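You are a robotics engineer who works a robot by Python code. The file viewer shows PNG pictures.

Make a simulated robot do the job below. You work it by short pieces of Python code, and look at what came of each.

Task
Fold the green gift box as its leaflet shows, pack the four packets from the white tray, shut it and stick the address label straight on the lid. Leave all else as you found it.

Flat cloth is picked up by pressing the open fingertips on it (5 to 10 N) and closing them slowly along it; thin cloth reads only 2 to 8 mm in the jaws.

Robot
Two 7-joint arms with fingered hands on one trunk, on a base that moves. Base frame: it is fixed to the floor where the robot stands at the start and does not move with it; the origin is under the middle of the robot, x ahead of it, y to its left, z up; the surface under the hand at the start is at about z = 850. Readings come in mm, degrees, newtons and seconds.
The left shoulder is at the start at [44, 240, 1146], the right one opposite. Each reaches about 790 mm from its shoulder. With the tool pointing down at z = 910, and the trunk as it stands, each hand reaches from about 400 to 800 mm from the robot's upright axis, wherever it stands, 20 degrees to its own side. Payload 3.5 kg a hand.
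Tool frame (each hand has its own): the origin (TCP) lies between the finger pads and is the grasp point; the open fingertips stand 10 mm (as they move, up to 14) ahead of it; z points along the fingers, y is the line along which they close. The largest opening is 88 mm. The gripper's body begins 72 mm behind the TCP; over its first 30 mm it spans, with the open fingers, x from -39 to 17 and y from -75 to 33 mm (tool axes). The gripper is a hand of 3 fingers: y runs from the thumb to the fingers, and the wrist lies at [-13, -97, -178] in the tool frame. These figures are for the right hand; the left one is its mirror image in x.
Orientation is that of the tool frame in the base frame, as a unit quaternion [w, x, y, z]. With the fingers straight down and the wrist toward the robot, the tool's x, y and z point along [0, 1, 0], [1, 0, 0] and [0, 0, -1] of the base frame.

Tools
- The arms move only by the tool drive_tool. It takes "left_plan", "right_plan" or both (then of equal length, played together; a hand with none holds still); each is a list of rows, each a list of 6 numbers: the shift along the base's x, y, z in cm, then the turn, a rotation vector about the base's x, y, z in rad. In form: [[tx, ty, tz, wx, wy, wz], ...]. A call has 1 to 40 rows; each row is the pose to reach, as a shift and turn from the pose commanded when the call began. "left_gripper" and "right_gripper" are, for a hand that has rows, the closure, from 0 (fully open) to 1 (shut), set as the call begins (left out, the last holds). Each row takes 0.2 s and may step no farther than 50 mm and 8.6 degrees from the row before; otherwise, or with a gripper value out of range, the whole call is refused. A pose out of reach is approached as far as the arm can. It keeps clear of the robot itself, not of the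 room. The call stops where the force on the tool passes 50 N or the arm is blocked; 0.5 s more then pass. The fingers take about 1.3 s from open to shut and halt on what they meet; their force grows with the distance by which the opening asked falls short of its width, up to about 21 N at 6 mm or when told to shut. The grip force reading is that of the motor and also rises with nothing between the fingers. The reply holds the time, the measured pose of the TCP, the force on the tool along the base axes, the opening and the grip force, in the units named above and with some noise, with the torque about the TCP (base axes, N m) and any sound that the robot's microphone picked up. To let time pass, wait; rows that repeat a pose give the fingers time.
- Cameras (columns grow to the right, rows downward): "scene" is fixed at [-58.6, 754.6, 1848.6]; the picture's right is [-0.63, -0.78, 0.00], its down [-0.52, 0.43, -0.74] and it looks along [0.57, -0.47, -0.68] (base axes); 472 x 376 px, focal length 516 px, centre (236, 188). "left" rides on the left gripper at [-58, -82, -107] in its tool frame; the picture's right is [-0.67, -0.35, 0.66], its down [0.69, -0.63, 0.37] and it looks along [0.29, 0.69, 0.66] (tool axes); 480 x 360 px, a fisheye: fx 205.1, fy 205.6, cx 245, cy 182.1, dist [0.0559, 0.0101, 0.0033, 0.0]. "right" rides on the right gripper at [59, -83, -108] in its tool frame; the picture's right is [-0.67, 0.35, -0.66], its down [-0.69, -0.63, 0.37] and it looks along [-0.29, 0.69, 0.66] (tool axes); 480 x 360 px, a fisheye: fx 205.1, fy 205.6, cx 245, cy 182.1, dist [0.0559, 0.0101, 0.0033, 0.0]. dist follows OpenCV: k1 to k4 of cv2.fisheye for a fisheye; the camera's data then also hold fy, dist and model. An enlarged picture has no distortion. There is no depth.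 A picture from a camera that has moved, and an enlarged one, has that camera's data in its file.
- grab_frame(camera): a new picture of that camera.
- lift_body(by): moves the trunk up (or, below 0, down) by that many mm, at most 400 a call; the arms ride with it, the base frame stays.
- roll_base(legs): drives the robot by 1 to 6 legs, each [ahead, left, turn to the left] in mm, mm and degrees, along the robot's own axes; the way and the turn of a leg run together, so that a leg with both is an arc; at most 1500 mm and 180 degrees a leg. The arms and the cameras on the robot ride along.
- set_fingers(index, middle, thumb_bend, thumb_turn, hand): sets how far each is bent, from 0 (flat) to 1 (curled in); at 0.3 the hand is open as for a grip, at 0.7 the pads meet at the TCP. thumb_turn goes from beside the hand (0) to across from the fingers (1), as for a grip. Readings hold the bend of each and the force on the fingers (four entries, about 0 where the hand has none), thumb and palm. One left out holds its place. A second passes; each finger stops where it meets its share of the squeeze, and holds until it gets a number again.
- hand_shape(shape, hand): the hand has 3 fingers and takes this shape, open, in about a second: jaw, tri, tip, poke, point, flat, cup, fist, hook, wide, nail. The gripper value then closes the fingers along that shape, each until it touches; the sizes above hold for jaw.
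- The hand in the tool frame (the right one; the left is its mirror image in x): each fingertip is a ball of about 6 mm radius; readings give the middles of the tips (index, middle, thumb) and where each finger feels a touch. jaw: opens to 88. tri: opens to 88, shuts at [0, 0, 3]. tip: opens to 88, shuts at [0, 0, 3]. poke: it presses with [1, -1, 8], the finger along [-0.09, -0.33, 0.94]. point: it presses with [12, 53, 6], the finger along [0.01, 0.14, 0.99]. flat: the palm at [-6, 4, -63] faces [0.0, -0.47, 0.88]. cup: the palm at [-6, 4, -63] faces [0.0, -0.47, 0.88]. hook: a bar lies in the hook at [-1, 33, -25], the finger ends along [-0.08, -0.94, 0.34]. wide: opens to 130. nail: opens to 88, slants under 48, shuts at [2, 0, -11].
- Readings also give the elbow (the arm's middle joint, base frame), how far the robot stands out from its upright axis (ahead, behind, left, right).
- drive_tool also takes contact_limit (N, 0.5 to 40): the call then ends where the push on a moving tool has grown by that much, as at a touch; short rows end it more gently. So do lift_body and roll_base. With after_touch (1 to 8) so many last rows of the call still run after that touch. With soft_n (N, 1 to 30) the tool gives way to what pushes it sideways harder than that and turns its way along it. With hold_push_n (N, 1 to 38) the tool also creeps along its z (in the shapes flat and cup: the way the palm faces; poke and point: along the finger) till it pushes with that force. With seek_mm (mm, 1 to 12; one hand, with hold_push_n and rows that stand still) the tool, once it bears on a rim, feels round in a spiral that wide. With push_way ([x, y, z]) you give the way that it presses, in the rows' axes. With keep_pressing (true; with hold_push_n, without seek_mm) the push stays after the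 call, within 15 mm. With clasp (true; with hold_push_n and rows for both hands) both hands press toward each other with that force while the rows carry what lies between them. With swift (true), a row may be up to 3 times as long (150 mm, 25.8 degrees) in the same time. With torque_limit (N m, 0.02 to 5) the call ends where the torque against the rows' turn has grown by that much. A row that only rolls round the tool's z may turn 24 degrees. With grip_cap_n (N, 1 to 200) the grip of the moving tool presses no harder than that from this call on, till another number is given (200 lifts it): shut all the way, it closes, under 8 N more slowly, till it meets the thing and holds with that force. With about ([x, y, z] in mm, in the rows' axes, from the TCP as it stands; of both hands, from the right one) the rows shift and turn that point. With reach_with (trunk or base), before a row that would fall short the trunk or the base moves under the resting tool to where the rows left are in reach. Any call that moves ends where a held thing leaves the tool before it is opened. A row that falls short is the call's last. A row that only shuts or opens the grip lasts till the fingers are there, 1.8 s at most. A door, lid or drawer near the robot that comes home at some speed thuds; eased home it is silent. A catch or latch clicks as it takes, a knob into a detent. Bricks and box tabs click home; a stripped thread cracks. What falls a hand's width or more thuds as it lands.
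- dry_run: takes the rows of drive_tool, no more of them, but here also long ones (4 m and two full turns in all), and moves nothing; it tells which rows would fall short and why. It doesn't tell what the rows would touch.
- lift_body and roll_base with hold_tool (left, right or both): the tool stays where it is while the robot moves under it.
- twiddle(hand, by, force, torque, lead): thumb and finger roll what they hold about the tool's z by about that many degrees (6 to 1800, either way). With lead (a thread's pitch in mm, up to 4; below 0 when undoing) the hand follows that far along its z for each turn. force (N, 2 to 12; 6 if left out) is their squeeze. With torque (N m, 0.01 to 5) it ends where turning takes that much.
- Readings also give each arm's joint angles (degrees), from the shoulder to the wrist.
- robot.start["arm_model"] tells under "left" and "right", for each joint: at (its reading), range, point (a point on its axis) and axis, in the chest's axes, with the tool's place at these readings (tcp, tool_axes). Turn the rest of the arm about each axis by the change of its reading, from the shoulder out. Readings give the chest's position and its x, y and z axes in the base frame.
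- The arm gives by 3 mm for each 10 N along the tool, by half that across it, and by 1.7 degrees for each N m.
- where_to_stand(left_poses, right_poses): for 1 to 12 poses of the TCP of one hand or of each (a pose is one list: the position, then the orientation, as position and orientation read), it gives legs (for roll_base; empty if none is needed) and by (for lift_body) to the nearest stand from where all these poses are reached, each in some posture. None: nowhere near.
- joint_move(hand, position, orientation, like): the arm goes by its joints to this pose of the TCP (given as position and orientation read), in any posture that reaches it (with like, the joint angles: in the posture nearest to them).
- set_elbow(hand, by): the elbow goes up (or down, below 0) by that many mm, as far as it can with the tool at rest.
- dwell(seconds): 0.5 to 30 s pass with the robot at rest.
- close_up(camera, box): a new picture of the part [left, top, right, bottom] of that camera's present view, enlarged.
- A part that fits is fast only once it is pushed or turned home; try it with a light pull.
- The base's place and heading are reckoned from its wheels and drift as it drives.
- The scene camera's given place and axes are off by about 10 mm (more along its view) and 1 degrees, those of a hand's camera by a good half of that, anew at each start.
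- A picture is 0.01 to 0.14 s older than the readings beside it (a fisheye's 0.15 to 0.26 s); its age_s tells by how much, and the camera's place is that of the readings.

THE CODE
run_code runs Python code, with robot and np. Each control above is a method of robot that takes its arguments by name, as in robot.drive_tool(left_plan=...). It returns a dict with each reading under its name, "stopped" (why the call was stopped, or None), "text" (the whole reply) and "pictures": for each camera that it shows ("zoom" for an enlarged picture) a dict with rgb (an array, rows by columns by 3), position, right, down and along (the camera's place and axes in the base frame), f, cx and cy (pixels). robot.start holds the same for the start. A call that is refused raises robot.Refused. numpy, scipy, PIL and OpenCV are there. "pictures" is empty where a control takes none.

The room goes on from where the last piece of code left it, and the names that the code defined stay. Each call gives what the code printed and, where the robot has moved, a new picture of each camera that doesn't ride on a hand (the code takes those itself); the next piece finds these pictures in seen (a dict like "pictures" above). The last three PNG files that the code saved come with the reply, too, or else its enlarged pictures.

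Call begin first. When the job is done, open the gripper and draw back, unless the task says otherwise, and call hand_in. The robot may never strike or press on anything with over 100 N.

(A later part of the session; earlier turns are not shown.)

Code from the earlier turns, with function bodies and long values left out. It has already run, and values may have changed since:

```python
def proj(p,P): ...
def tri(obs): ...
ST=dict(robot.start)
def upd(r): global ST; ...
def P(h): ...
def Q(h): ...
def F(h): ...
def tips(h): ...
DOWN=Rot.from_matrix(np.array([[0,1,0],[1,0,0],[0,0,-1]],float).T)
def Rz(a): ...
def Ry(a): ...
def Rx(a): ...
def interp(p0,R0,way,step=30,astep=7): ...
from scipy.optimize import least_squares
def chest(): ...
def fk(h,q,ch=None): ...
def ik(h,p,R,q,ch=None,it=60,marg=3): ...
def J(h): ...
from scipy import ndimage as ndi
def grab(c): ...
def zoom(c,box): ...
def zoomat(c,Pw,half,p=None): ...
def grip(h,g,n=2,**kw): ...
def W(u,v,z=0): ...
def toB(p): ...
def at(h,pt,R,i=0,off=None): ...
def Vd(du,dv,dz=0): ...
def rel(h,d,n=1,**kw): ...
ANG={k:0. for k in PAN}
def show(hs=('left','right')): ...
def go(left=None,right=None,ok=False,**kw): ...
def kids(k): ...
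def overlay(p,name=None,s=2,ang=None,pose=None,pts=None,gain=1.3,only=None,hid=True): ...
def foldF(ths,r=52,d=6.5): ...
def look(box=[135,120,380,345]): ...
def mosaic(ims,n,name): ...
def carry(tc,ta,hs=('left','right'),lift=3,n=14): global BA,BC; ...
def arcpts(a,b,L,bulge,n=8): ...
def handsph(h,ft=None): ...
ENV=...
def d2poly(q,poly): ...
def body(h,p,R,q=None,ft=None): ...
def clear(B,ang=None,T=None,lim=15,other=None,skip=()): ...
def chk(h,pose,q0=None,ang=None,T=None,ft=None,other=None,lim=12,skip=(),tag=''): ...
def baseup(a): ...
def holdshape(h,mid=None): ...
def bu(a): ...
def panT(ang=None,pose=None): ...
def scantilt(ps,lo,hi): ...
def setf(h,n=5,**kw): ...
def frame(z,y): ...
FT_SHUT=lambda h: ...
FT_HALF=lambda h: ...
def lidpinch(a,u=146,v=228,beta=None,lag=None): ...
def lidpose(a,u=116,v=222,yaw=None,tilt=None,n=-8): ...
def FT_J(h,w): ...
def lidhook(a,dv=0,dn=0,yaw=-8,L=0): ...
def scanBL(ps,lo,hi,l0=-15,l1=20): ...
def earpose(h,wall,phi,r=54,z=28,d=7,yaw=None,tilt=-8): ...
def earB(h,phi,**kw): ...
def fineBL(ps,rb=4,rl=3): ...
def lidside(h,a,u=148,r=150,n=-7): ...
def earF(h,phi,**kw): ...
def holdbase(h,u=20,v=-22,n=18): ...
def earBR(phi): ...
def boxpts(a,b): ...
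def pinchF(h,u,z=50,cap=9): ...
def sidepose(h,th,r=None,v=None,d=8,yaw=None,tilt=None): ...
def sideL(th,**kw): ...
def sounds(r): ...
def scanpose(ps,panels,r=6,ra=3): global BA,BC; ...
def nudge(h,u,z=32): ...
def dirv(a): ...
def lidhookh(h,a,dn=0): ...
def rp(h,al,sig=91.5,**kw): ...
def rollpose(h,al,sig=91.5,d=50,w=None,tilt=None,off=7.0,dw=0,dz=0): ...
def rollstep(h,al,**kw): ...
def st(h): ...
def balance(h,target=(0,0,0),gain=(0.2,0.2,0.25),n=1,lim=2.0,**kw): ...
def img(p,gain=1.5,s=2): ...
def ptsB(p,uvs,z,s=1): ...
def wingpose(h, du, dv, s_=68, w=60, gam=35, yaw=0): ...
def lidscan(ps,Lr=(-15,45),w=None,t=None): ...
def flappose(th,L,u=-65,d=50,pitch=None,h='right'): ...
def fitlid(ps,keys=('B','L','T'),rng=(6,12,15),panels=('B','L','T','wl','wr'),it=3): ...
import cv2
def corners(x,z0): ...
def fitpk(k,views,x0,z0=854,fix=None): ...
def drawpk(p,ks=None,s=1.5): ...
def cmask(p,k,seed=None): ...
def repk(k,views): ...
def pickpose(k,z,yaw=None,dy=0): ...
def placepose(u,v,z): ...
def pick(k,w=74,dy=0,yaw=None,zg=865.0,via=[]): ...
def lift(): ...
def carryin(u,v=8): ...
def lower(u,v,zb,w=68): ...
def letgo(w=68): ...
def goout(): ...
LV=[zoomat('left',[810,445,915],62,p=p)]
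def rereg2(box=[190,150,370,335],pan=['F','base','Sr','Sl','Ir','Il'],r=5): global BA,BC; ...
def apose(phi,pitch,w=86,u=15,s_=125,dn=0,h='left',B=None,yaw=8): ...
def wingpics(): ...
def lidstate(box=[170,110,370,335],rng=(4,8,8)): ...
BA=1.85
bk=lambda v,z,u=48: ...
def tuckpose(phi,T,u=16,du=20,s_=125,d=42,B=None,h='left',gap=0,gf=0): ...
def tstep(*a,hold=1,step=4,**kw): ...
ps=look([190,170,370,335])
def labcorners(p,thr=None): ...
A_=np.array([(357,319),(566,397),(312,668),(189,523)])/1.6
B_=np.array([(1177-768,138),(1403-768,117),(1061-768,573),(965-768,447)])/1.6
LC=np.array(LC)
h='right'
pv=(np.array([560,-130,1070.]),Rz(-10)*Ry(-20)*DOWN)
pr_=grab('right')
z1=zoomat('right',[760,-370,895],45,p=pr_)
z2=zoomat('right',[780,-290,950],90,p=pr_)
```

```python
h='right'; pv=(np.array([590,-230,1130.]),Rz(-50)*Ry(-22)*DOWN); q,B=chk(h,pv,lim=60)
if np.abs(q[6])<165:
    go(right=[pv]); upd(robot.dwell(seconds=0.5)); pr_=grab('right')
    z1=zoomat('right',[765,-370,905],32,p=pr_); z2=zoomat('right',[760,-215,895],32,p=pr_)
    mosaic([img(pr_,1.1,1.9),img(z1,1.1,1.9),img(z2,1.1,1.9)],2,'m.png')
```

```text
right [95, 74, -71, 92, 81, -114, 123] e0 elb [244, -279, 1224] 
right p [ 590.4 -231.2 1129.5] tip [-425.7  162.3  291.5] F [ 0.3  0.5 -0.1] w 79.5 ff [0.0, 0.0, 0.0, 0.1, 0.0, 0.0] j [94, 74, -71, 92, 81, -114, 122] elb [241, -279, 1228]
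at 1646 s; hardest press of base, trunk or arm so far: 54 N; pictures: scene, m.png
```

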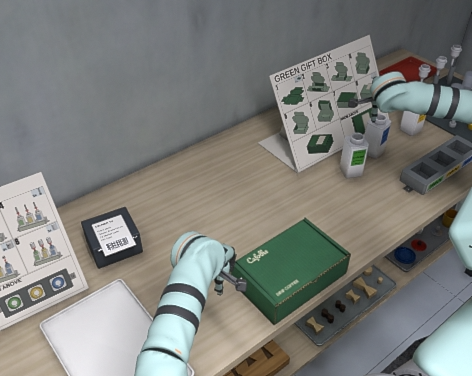

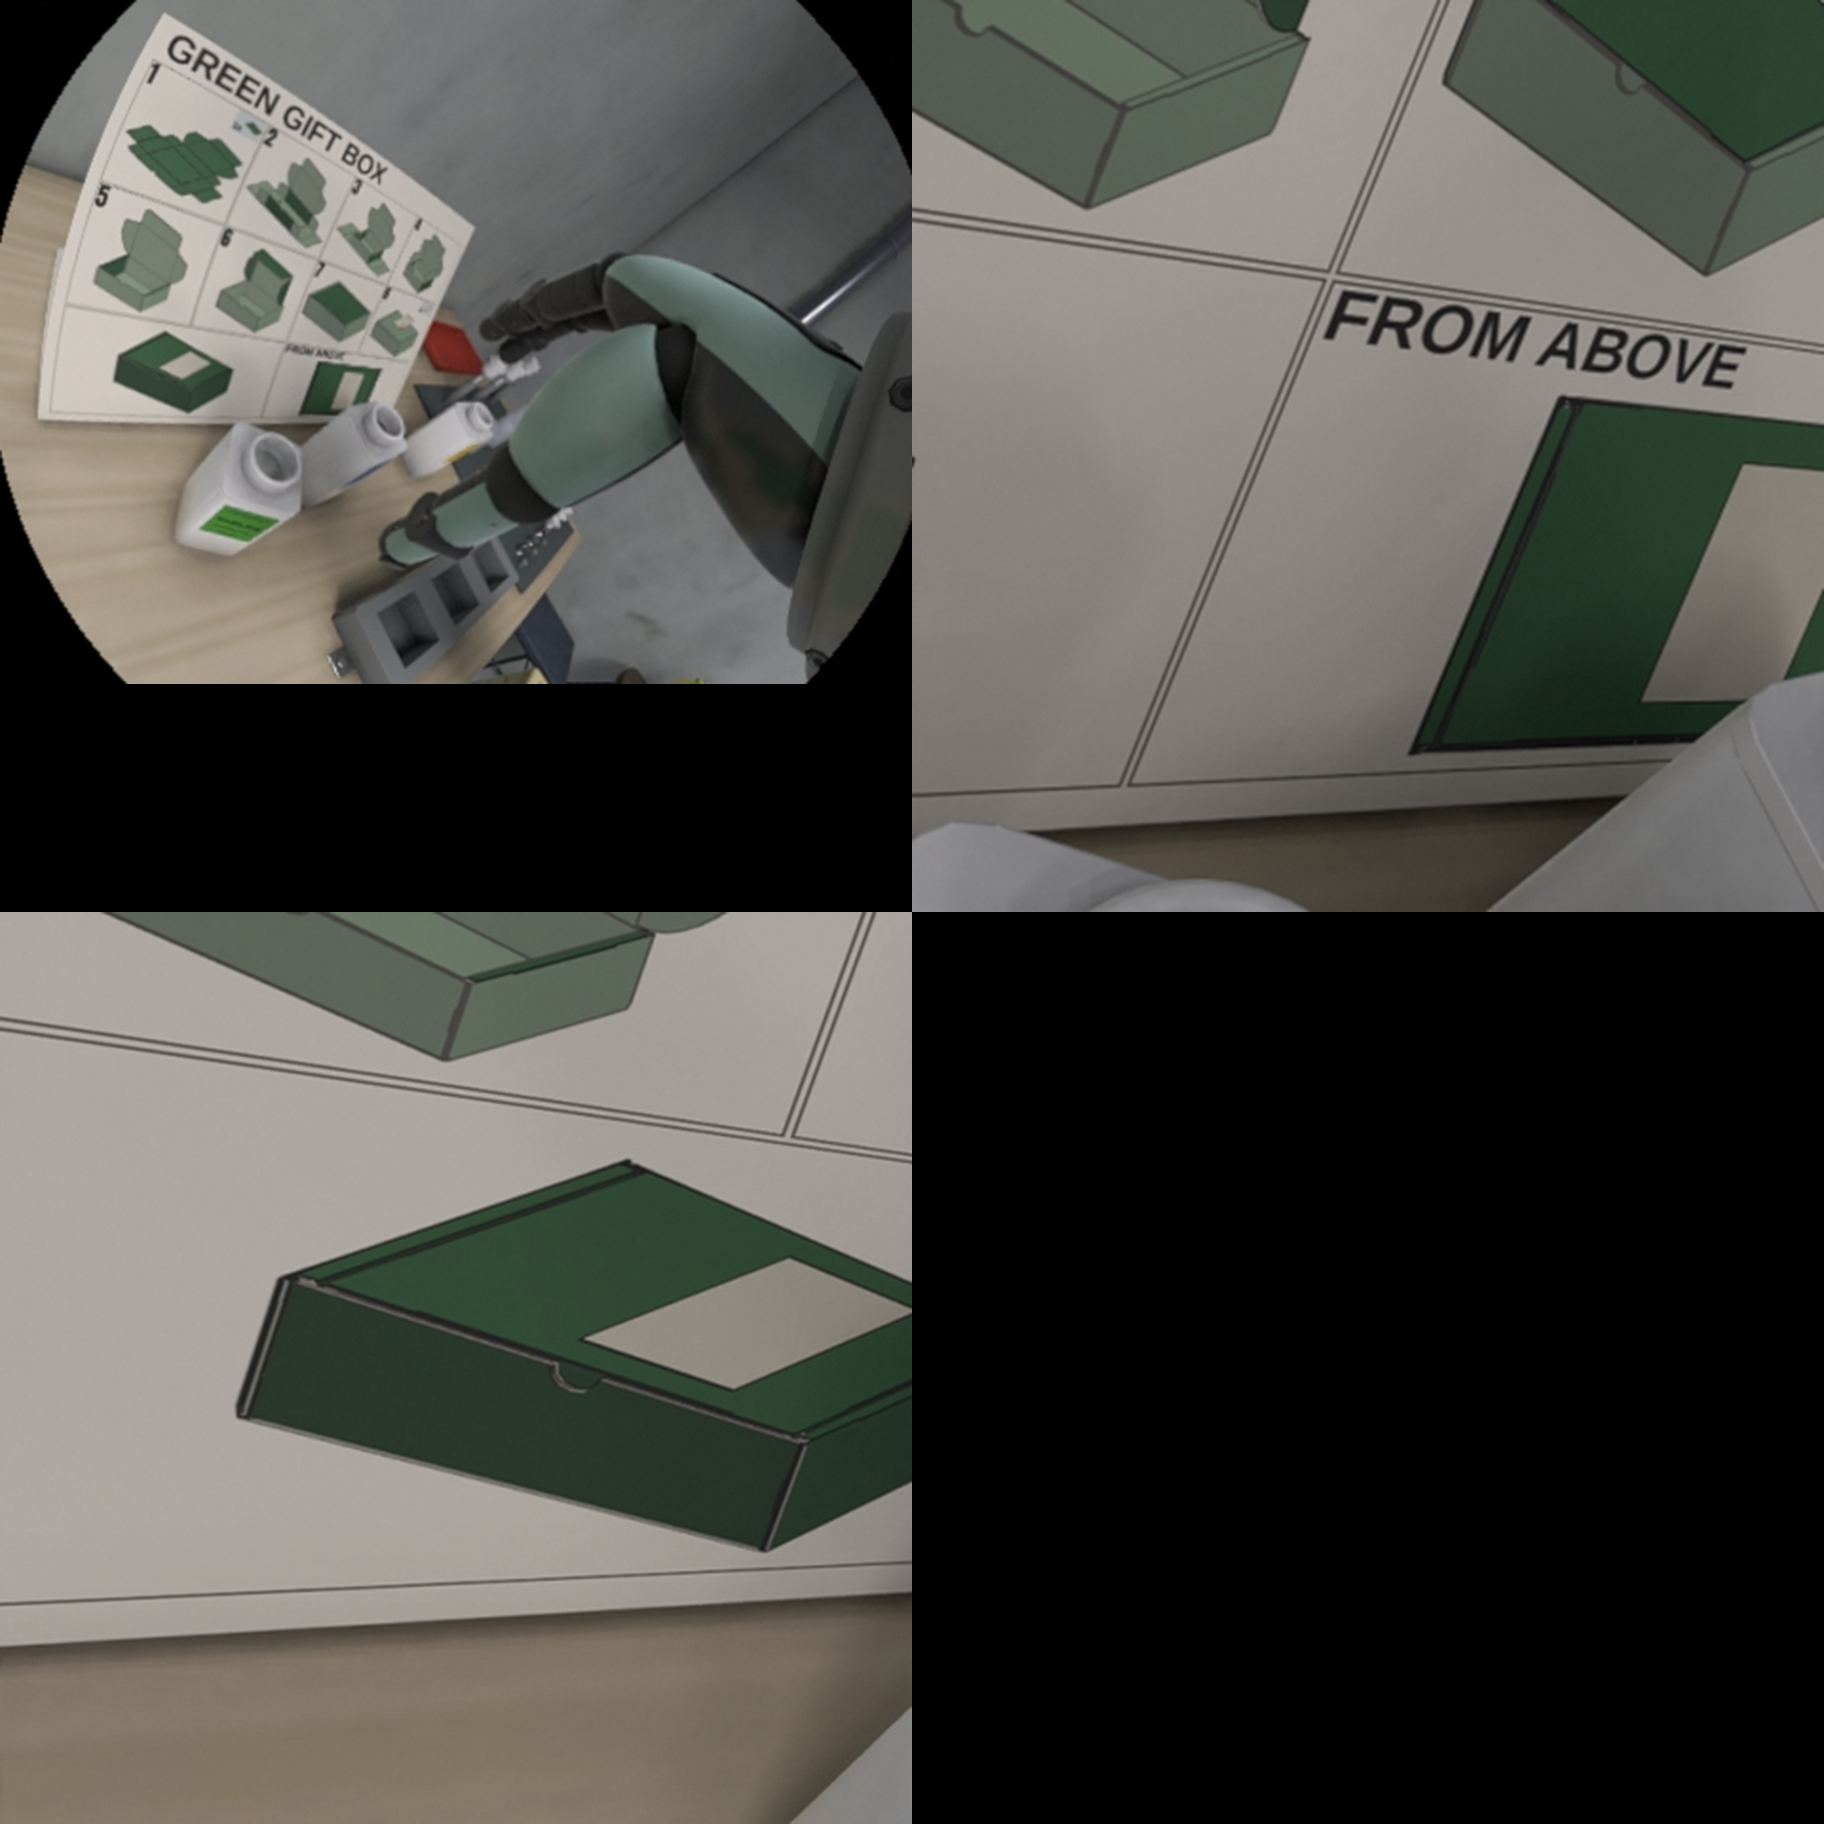

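```python
z1=zoom('right',[150,175,210,235]); z2=zoom('right',[55,160,130,235]); z3=zoom('right',[190,145,235,190])
mosaic([img(z1,1.1,1.9),img(z2,1.1,1.9),img(z3,1.1,1.9)],2,'m.png')
```

```text
at 1646 s; hardest press of base, trunk or arm so far: 54 N; pictures: m.png
```

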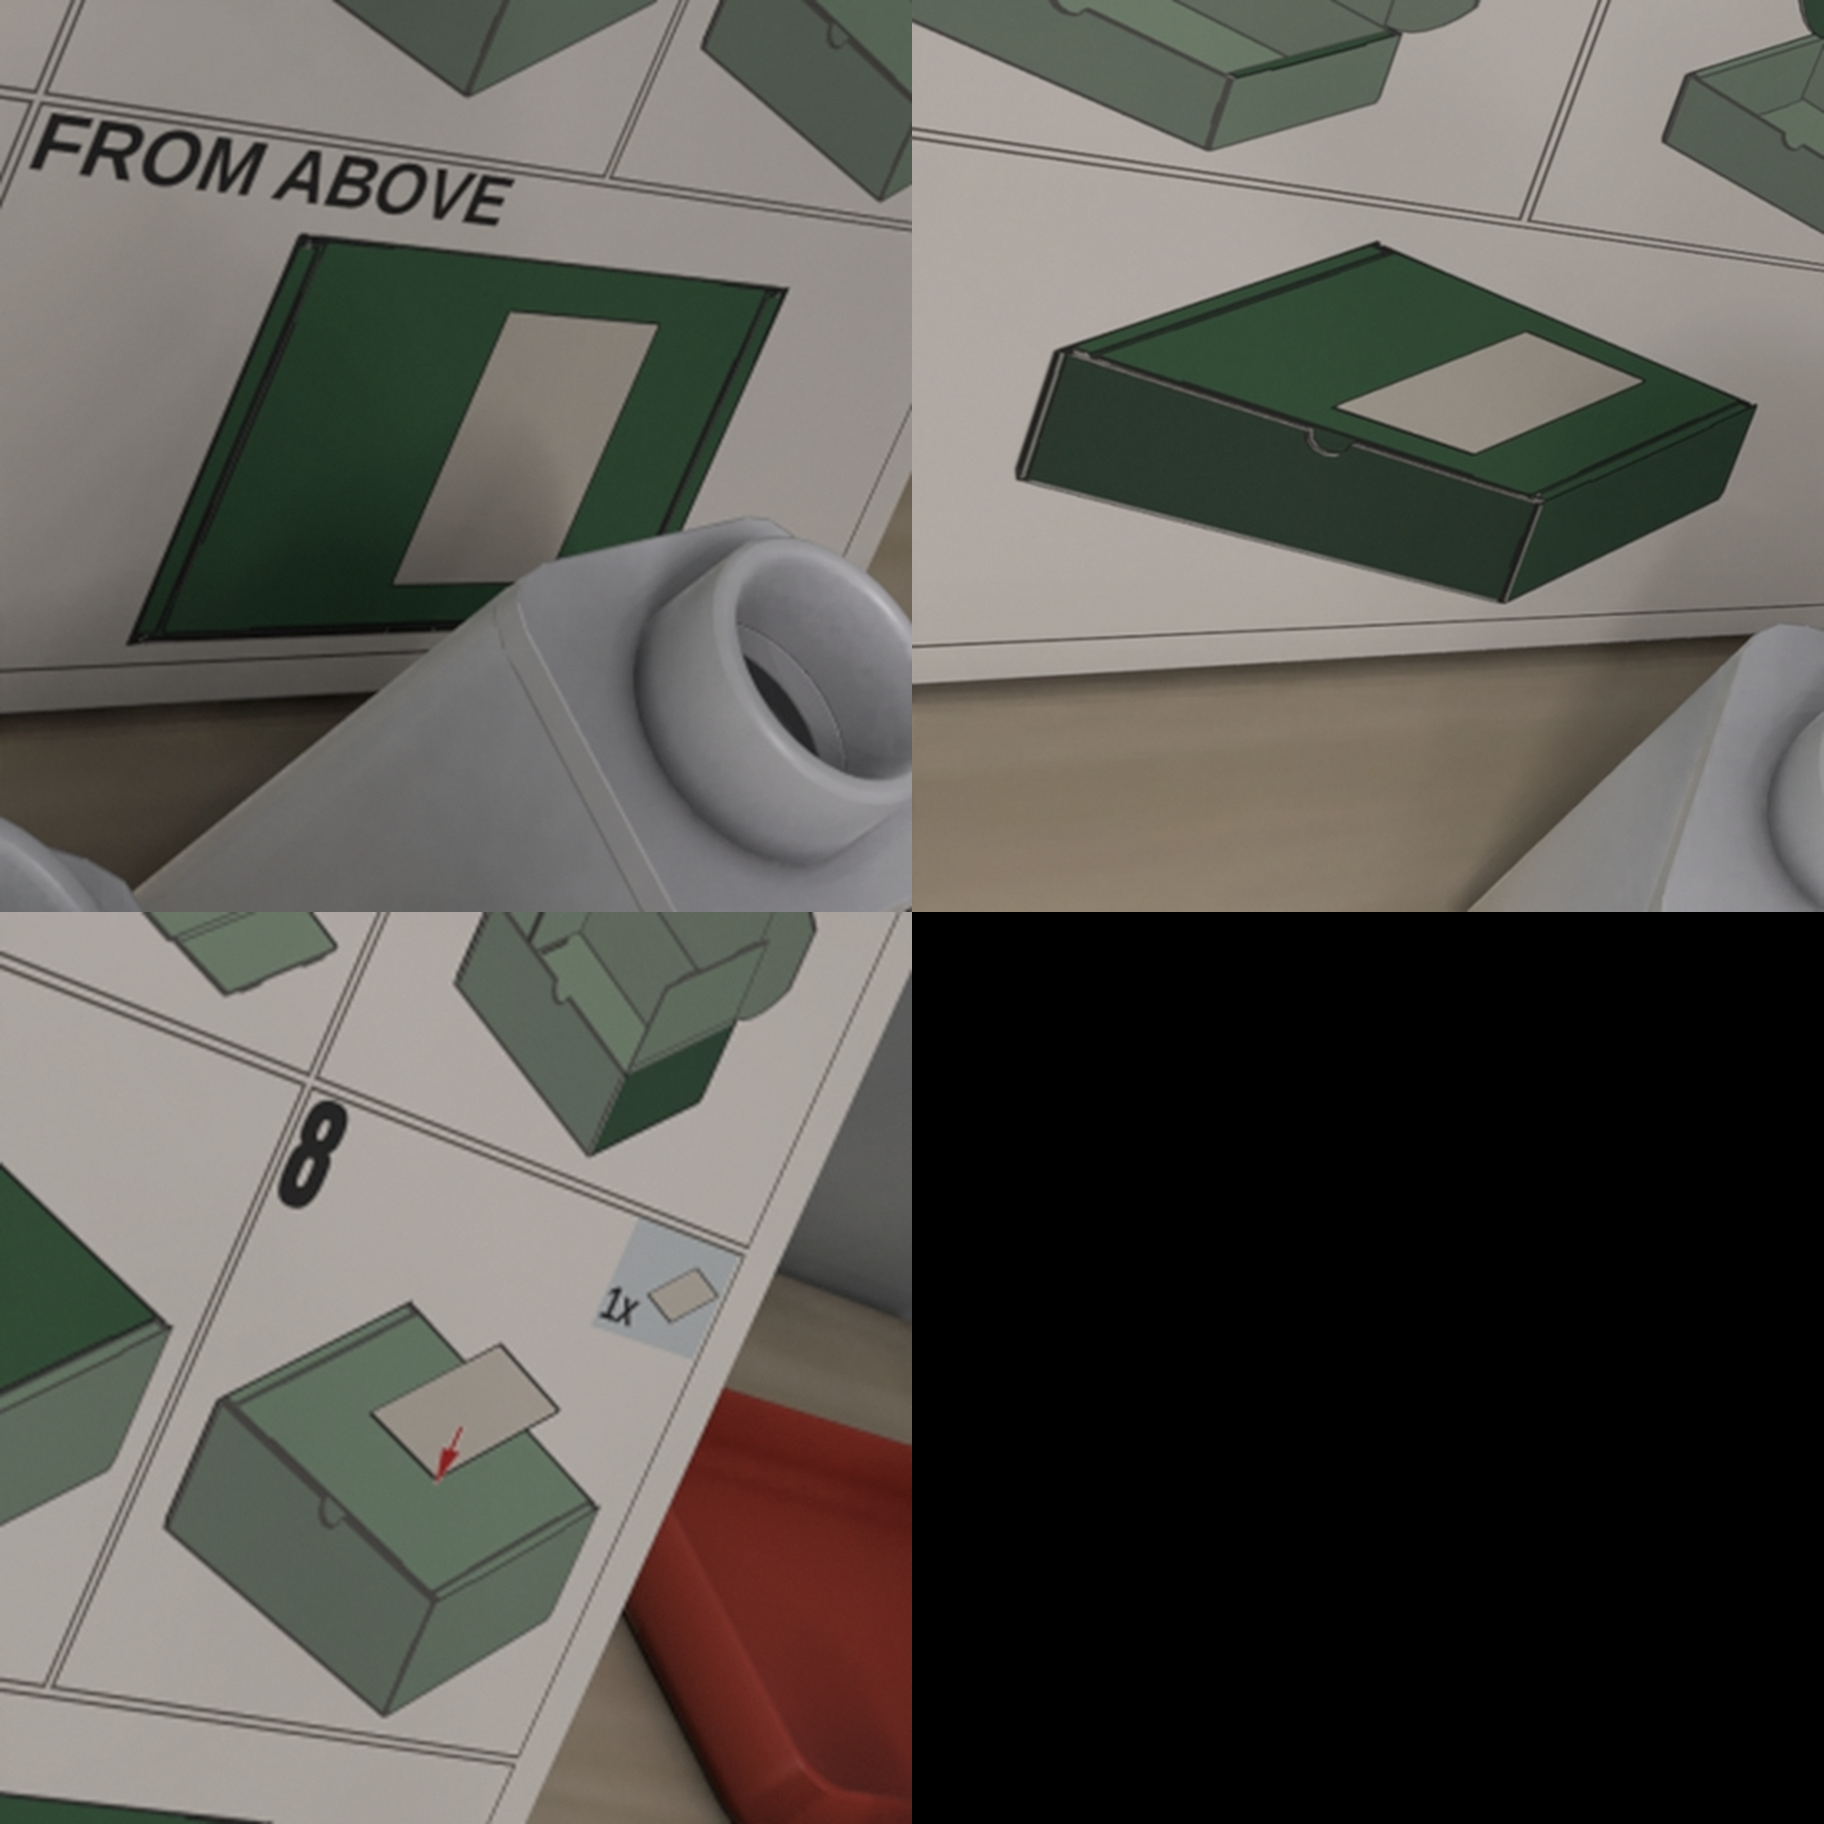

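```python
Hm=cv2.getPerspectiveTransform(np.float32([(1055,351),(1378,243),(1756,406),(1541,502)]),np.float32([(119,-77.5),(119,77.5),(-119,77.5),(-119,-77.5)]))
L1=cv2.perspectiveTransform(np.float32([[(1335,407),(1526,332),(1644,381),(1475,455)]]),Hm)[0]; print(L1.round(1),L1.mean(0))
Hm=cv2.getPerspectiveTransform(np.float32([(129,644),(301,235),(788,289),(643,621)]),np.float32([(119,-77.5),(119,77.5),(-119,77.5),(-119,-77.5)]))
L2=cv2.perspectiveTransform(np.float32([[(392,585),(509,312),(659,324)]]),Hm)[0]; print(L2.round(1))
go(right=[(np.array([540,-130,1110.]),Rz(-10)*Ry(-10)*DOWN),(W(-260,-20,200),Rz(BA+60)*DOWN)])
```

```text
[[ 19.6 -53.7]
 [ 20.8  58.2]
 [-54.9  58.2]
 [-57.4 -55.4]] [-17.95   1.84]
[[ 18.9 -57.3]
 [ 18.9  56.3]
 [-56.8  56.8]]
right p [ 442.1  -93.8 1054.7] tip [-215.9   -1.2  198.9] F [-0.3 -0.2  0.6] w 79.4 ff [0.0, 0.0, 0.0, 0.0, 0.0, 0.1] j [71, 90, -51, 109, 135, -71, -5] elb [156, -336, 1205]
at 1649 s; hardest press of base, trunk or arm so far: 54 N; pictures: scene
```

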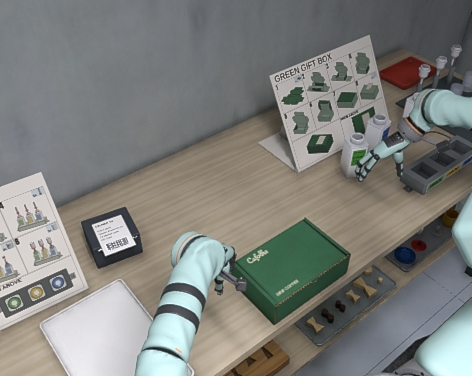

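```python
LAB=dict(c=LC.mean(0),yaw=-12.1,l=113.5,w=74.5)
def labR(yaw,pitch): return Rz(yaw)*Ry(-pitch)*DOWN
def pinchpose(pitch=56,back=0,up=0,ins=14):
    d=Rz(LAB['yaw']).apply([1,0,0]); pt=LAB['c']+d*(-LAB['l']/2+ins-back)+[0,0,up]; R=labR(LAB['yaw'],pitch)
    return at('left',pt,R,off=[1,0,3])
ENV['tray']=((405,487,850),(722,700,864))
c0,Rc0=chest(); h='left'
for dx,dy in [(30,55),(30,90),(35,20)]:
    ch=(c0+[dx,dy,0],Rc0)
    for seed in ([60,55,-40,80,70,-70,70],[75,70,-70,70,40,-70,90]):
        q,e=ik(h,*pinchpose(),np.array(seed,float),ch); print(dx,dy,q.round(),round(e),fk(h,q,ch)[2][3].round())
for dx,dy in [(-30,0),(-50,-80),(-70,-130),(-110,-100)]:
    ch=(c0+[dx,dy,0],Rc0); out=[]
    q=np.array([65,50,-60,120,30,-110,120.])
    for pitch,z in [(60,140),(75,98)]:
        po=at(h,W(-19,-43,z),labR(BA,pitch),off=[1,0,3]); q,e=ik(h,*po,q,ch); out.append((q.round().astype(int).tolist(),round(e),fk(h,q,ch)[2][3].round().tolist()))
    print(dx,dy,out)
B=body(h,*pinchpose(),ft=FT_J(h,26)); print(clear(B,lim=40,skip=('dispenser',)))
```

```text
30 55 [ 45.  27. -16.  62. -22.  -1.  57.] 0 [274. 565. 952.]
30 55 [ 56.  43. -52.  62. -65. -23. 144.] 0 [ 297.  614. 1017.]
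30 90 [ 46.  23. -16.  63. -31.  -5.  64.] 0 [277. 580. 947.]
30 90 [ 60.  42. -59.  64. -54. -29. 140.] 0 [ 308.  637. 1025.]
35 20 [ 44.  32. -17.  62. -14.   2.  52.] 0 [273. 553. 959.]
35 20 [ 52.  44. -45.  62. -79. -18. 151.] 0 [ 287.  591. 1008.]
-30 0 [([64, 22, -78, 116, 6, -129, 131], 0, [266.0, 445.0, 995.0]), ([61, 20, -90, 103, -13, -129, 143], 0, [254.0, 438.0, 976.0])]
-50 -80 [([60, 38, -76, 125, 1, -118, 128], 0, [230.0, 449.0, 1011.0]), ([57, 35, -87, 111, -21, -119, 141], 0, [218.0, 438.0, 984.0])]
-70 -130 [([59, 48, -75, 127, -3, -109, 128], 0, [193.0, 446.0, 1032.0]), ([54, 43, -83, 112, -27, -110, 141], 0, [180.0, 431.0, 995.0])]
-110 -100 [([63, 42, -75, 116, -1, -104, 128], 0, [176.0, 444.0, 1035.0]), ([58, 37, -82, 103, -25, -106, 141], 0, [162.0, 427.0, 997.0])]
wrist/tray:30 cam/table:40
at 1649 s; hardest press of base, trunk or arm so far: 54 N; pictures: none, as the robot has not moved
```

```python
h='left'
go(left=[(np.array([480,400,1040.]),Rz(-35)*DOWN)],quiet=True)
r=upd(robot.roll_base(legs=[[28,70,0]])); sounds(r); print(ST['robot x, y, heading']); show(['left','right'])
q=J(h)
way=[(np.array([620,490,1020.]),labR(-15,25)),pinchpose(45,75,50),pinchpose(56,55,10),pinchpose(56,35,0),pinchpose(56,0,0),pinchpose(56,0,60)]
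p_,R_=P(h),Q(h)
for po in way:
    for pi_ in interp(p_,R_,[po],20,6): q,e=ik(h,*pi_,q)
    p_,R_=po; q,B=chk(h,po,q,ft=FT_J(h,26),lim=30,skip=('dispenser',))
go(left=way[:1],dry=True)
```

```text
[-5.8, 243.9, -0.1]
left p [ 505.3  472.2 1038.5] tip [287.4  55.9 181.6] F [ 0.6 -0.   0.7] w 47.5 ff [0.0, 0.0, 0.0, 0.0, 0.1, 0.0] j [81, 83, -62, 114, 107, -65, 36] elb [223, 737, 1208]
right p [ 470.4  -22.5 1055. ] tip [-144.3   26.2  199. ] F [ 0.5  0.3 -0.3] w 79.4 ff [0.1, 0.1, 0.0, 0.1, 0.0, 0.0] j [71, 90, -51, 109, 135, -71, -4] elb [186, -264, 1206]
 left [68, 75, -58, 106, 55, -45, 66] e0 elb [245, 728, 1151] 
 left [49, 56, -42, 94, 6, -33, 80] e0 elb [254, 692, 1038] 
 left [38, 37, -25, 81, -31, -15, 83] e0 elb [236, 633, 950] forearm/sidetable:27
 left [41, 32, -22, 74, -37, -10, 82] e0 elb [249, 609, 945] forearm/sidetable:22 wrist/tray:30
 left [46, 26, -17, 62, -45, -3, 80] e0 elb [276, 574, 953] wrist/tray:30
 left [52, 39, -33, 70, -26, -16, 86] e0 elb [290, 620, 1000] 
every row is in reach
left fingertips at the last pose, as now bent (base frame): [[648.0, 477.0, 1031.0], [652.0, 490.0, 1030.0], [595.0, 496.0, 1006.0]]
at 1652 s; hardest press of base, trunk or arm so far: 54 N; pictures: scene
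```

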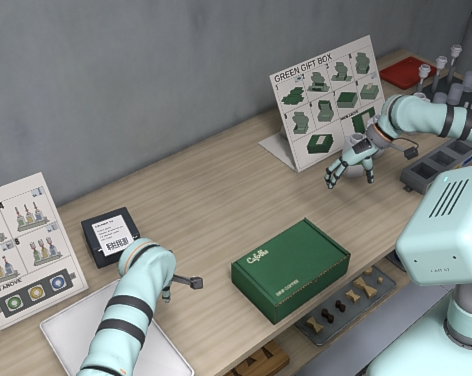

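```python
h='left'
go(left=way[:1],left_gripper=1-28/88); upd(robot.dwell(seconds=0.5))
Lz=[zoomat('left',LAB['c'],55)]
go(left=[way[1]],step=15)
upd(robot.set_elbow(hand=h,by=70)); show(h); upd(robot.dwell(seconds=0.5))
pl_=grab('left'); Lz.append(zoomat('left',LAB['c'],70,p=pl_))
mosaic([img(a,1.3,1.6) for a in Lz]+[img(pl_,1.2,1.6)],2,'m.png')
```

```text
left p [ 621.5  488.  1021. ] tip [315.7 166.6 173. ] F [-0.  -0.2 -0.2] w 29.0 ff [0.0, 0.0, 0.1, 0.0, 0.0, 0.0] j [67, 75, -56, 106, 55, -46, 65] elb [243, 728, 1152]
left p [679.2 479.8 977.4] tip [309.8 222.  135.4] F [-0.2 -0.2  1.2] w 29.0 ff [0.1, 0.0, 0.1, 0.1, 0.0, 0.0] j [48, 56, -40, 94, 8, -34, 77] elb [253, 693, 1034]
left p [679.1 478.9 977.3] tip [309.  221.9 135.4] F [ 0.   0.  -0.3] w 29.0 ff [0.0, 0.0, 0.0, 0.0, 0.0, 0.0] j [64, 65, -66, 95, -6, -36, 110] elb [265, 704, 1102]
at 1657 s; hardest press of base, trunk or arm so far: 54 N; pictures: scene, m.png
```

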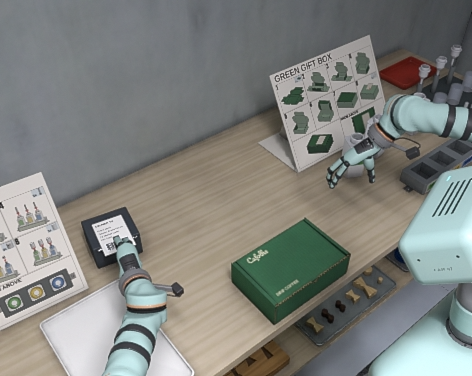

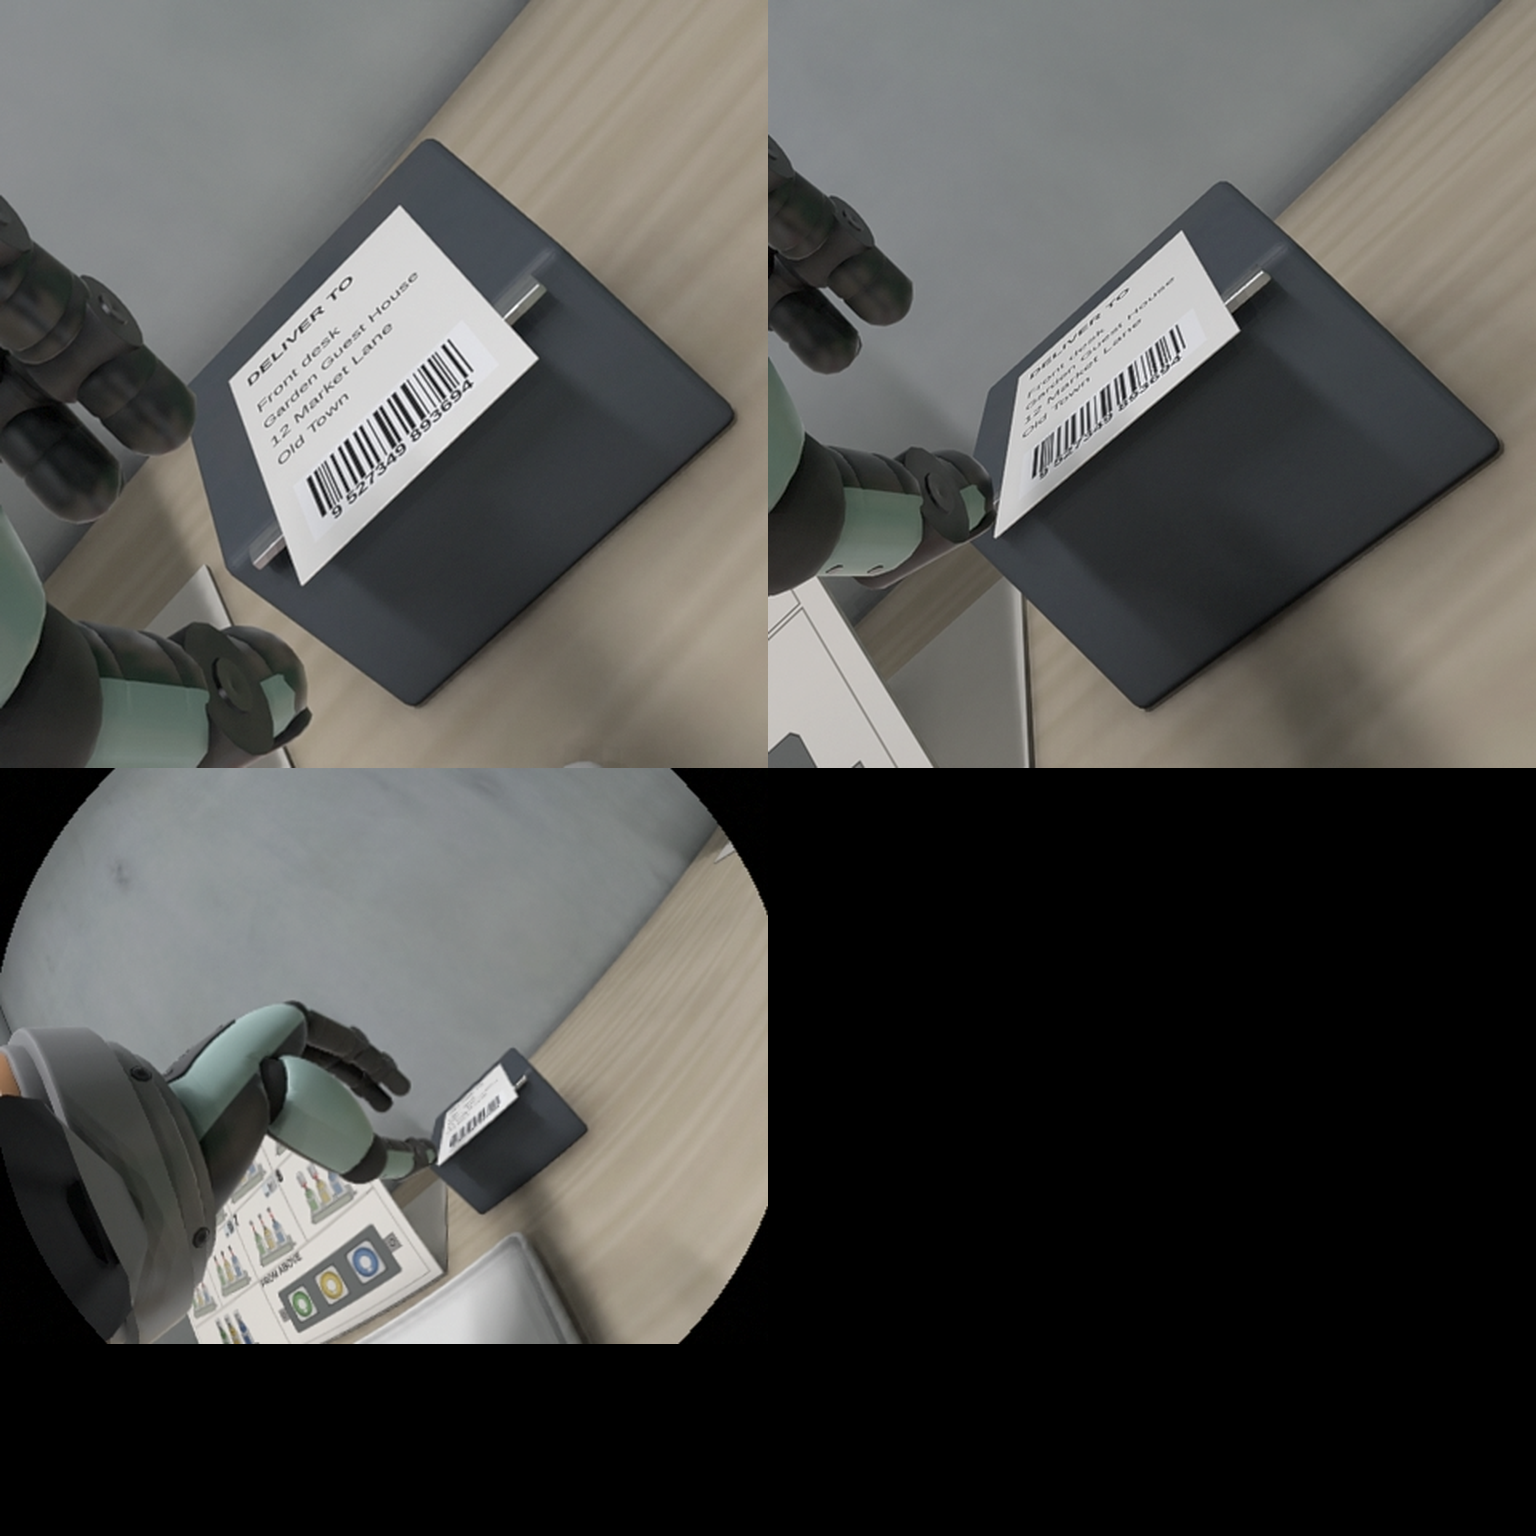

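```python
def labpts(x,l=None,w=None):
    l=l or LAB['l']; w=w or LAB['w']
    R=Rz(x[3])*Ry(x[4])*Rx(x[5]); return R.apply([[l/2,-w/2,0],[-l/2,-w/2,0],[-l/2,w/2,0],[l/2,w/2,0]])+x[:3]
obs=[(Lz[0],np.array([(400,206),(539,358),(302,586),(229,381)])/1.6-0.2),(Lz[1],np.array([(1182-768,231),(1240-768,331),(995-768,538),(1019-768,377)])/1.6-0.2)]
s=least_squares(lambda x:np.concatenate([(proj(p,labpts(x))-uv).ravel() for p,uv in obs]+[x[4:6]*2]),np.r_[LAB['c'],-12,0,0]); print(s.x.round(1),np.abs(s.fun).max().round(1))
LAB['c']=s.x[:3]; LAB['yaw']=s.x[3]
toL=lambda X:Rz(-LAB['yaw']).apply(X-LAB['c'])+[LAB['l']/2,0,0]
for a,b in [((545,284),(1270-768,274)),((735,418),(1504-768,450)),((415,706),(1146-768,710)),((560,245),(1287-768,243))]:
    X,e=tri([(Lz[0],np.array(a)/1.6),(Lz[1],np.array(b)/1.6)]); print(toL(X).round(1),np.round(e,1))
way=[pinchpose(54,50,15),pinchpose(56,35,0),pinchpose(56,0,0)]
q=J(h)
for po in way: q,B=chk(h,po,q,ft=FT_J(h,28),lim=40,skip=('dispenser',))
print([toL(po[0]+po[1].apply(t)).round(1) for t in np.array(ST['left_fingertips'])])
```

```text
[798.4 454.  925.5 -11.7   0.2   0.4] 2.8
[ 29.3 -49.8  -4.6] [0.7 0.7]
[ 39.6 -57.4 -78.6] [0.3 0.3]
[ 37.1  59.4 -75.9] [0.6 0.6]
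[ 35.3 -58.4  -3.5] [1.3 1.3]
 left [53, 52, -54, 82, -37, -31, 123] e0 elb [270, 670, 1031] 
 left [51, 47, -51, 74, -51, -28, 131] e0 elb [275, 649, 1011] wrist/tray:30 thumb/tray:40
 left [56, 40, -50, 62, -63, -23, 139] e0 elb [298, 617, 1012] wrist/tray:30
[array([25. , -5.9, 15.9]), array([25.2,  8.7, 15.9]), array([  1.5,  -0.9, -16.4])]
at 1657 s; hardest press of base, trunk or arm so far: 54 N; pictures: none, as the robot has not moved
```

```python
h='left'
go(left=way[:2],step=10,astep=3)
if ST['left_elbow'][2]<985: upd(robot.set_elbow(hand=h,by=40)); show(h)
r=go(left=[pinchpose(56,0,0,ins=15)],step=4,contact_limit=2.0)
print([toL(t).round(1) for t in tips(h)])
upd(robot.dwell(seconds=0.5)); pl_=grab('left')
mosaic([img(pl_,1.3,1.8),img(zoomat('left',P(h),45,p=pl_),1.4,1.8),img(zoomat('scene',P(h),35),1.3,1.8)],2,'m.png')
```

```text
left p [721.2 468.5 927.3] tip [299.8 261.8  88.2] F [-1.   0.  -0.9] w 29.0 ff [0.1, 0.0, 0.1, 0.1, 0.0, 0.0] j [52, 47, -52, 75, -49, -29, 130] elb [276, 654, 1016]
left p [753.3 462.2 926.3] tip [293.9 294.   87.2] F [-0.4  0.7  0.1] w 29.0 ff [0.0, 0.0, 0.0, 0.0, 0.1, 0.0] j [56, 41, -51, 63, -60, -24, 137] elb [296, 622, 1013]
[array([24.4, -6. , 15. ]), array([24.6,  8.6, 14.9]), array([  0.9,  -1. , -17.3])]
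at 1663 s; hardest press of base, trunk or arm so far: 54 N; pictures: scene, m.png
```

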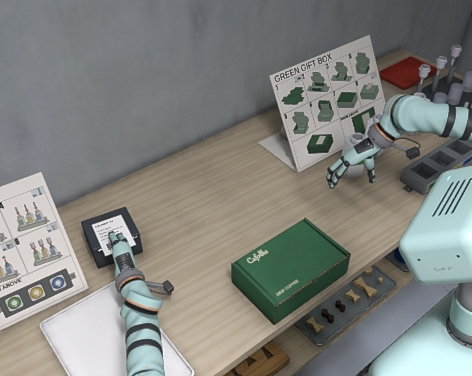

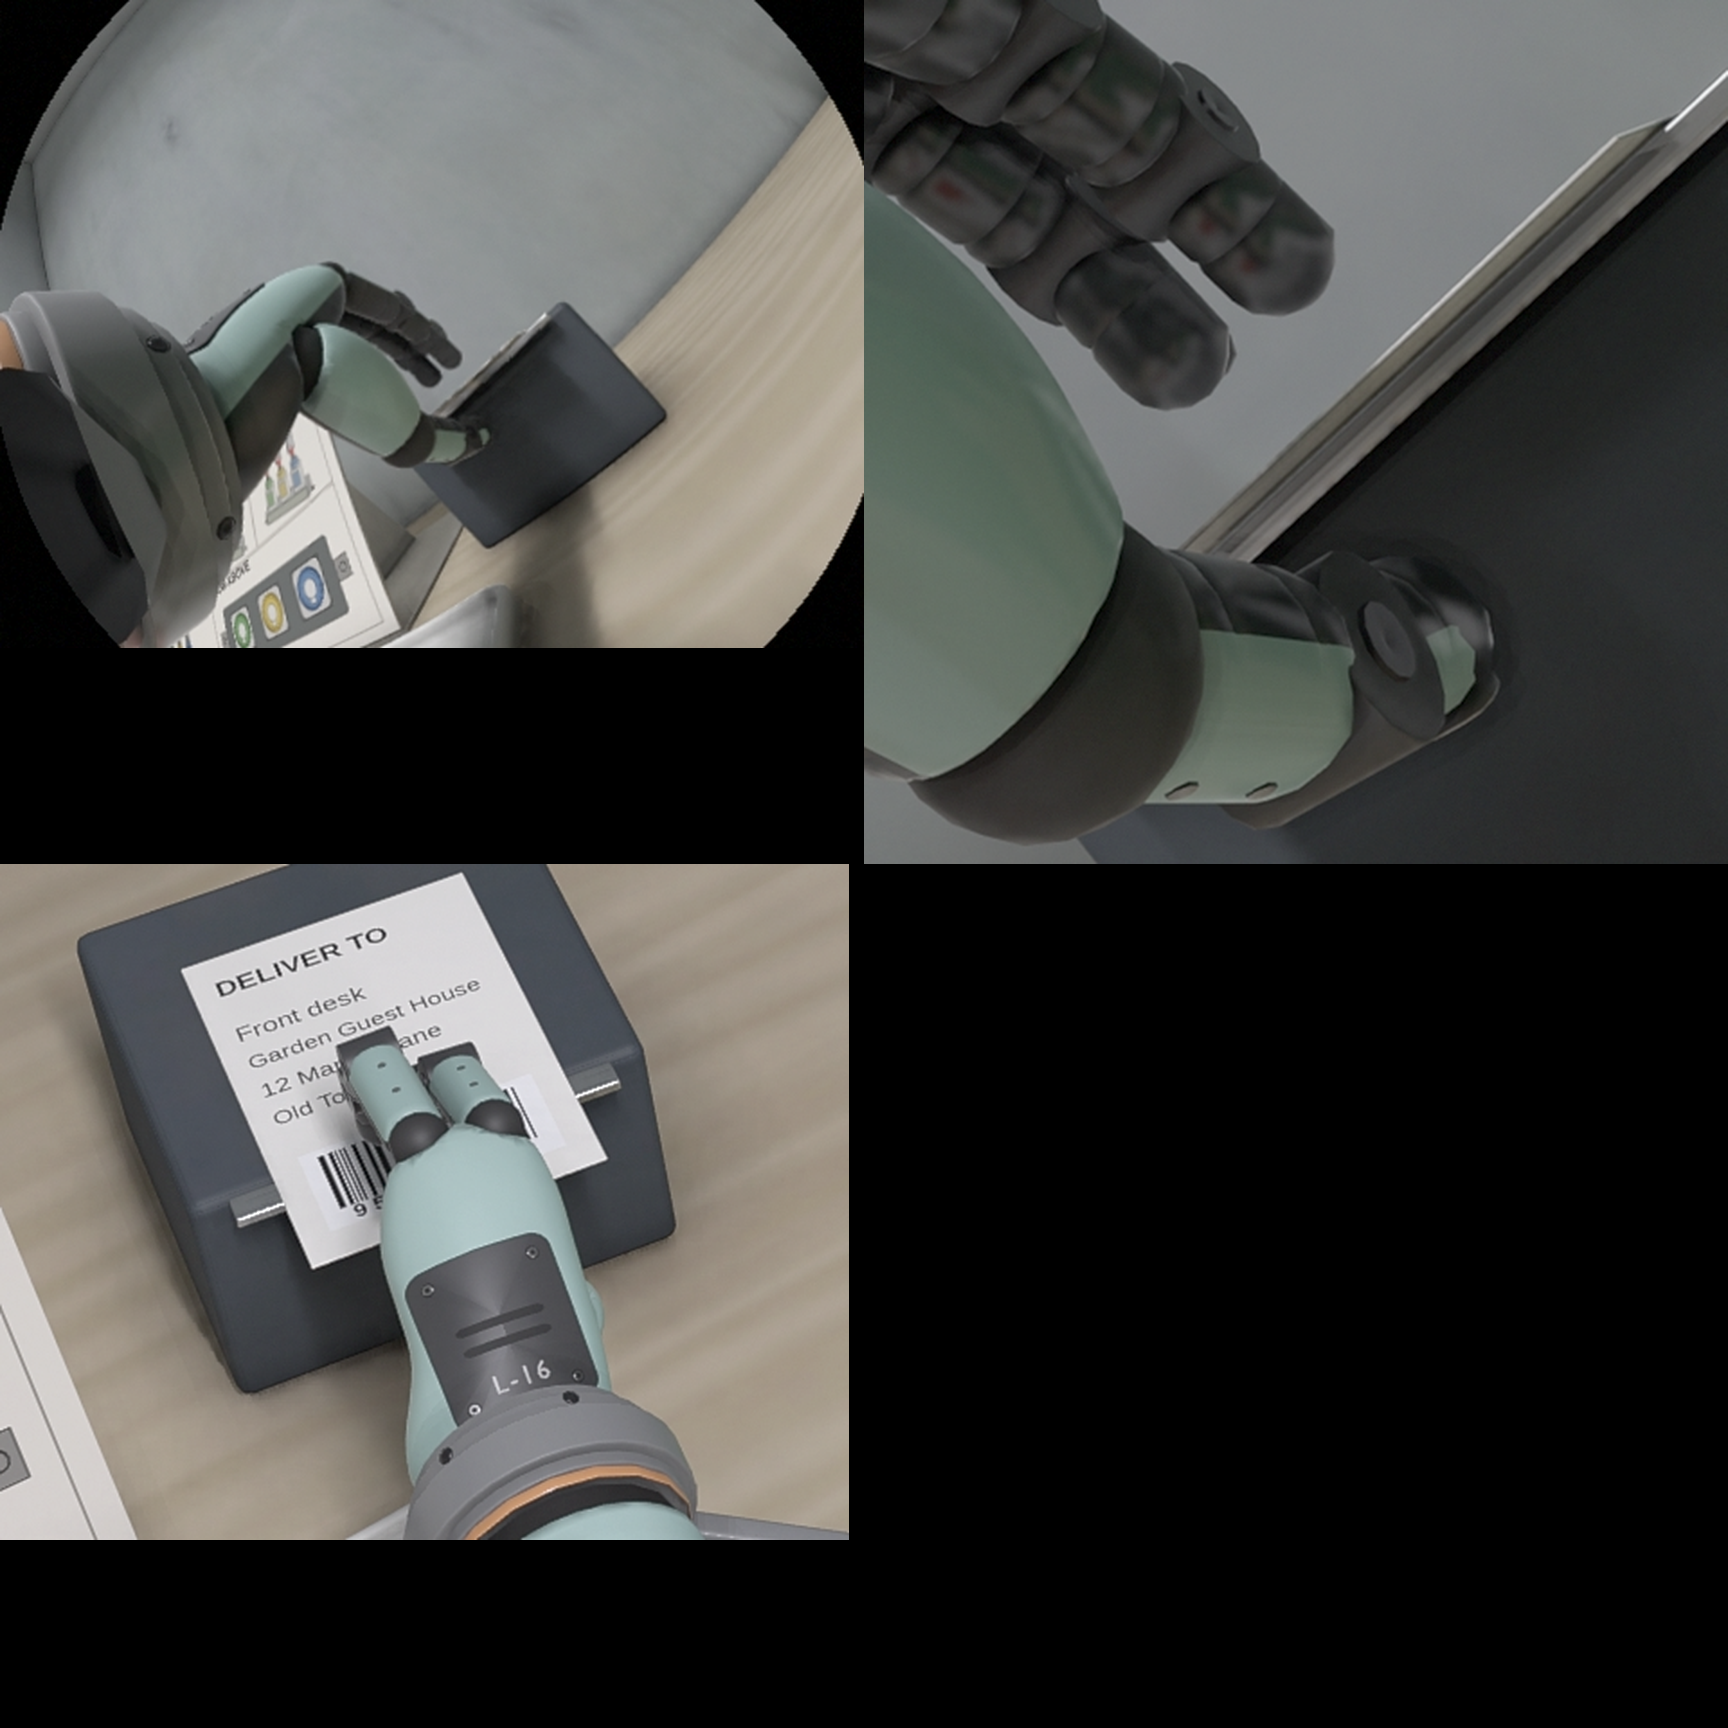

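```python
h='left'
go(left=[pinchpose(56,0,1,ins=17)],step=2,quiet=True)
grip(h,1-11/88,n=4,grip_cap_n=7); T_=[toL(t) for t in tips(h)]; print(np.round(T_,1),ST['left_finger forces'],F(h).round(1))
dz=-((T_[0][2]+T_[1][2])/2+T_[2][2])/2
if abs(dz)>0.8: rel(h,(0,0,dz),2)
grip(h,1,n=6,grip_cap_n=7); print(np.round([toL(t) for t in tips(h)],1),ST['left_grip_width'],ST['left_finger forces'],F(h).round(1),ST['left_touch'])
upd(robot.dwell(seconds=0.5)); pl_=grab('left'); print(ST['left_mean force'])
mosaic([img(zoomat('left',P(h),55,p=pl_),1.4,1.8),img(zoomat('scene',LAB['c'],35),1.3,1.8)],2,'m.png')
```

```text
[[22.7 -7.2 11.6]
 [25.   7.4 11.1]
 [ 9.2 -1.6 -7.4]] [0.1, 0.0, 0.0, 0.0, 0.0, 0.0] [ 0.6 -0.7 -0.6]
[[20.  -7.   3.8]
 [21.2  8.3  5.4]
 [13.3 -1.7 -4.6]] 2.8 [4.4, 5.1, 0.1, 0.0, 7.7, 0.1] [0.8 0.1 2. ] [[-4.9, 2.0, 4.2], [13.1, 4.9, 9.0], [-1.1, -7.6, -11.3]]
[0.48, 0.32, 0.7]
at 1669 s; hardest press of base, trunk or arm so far: 54 N; pictures: scene, m.png
```

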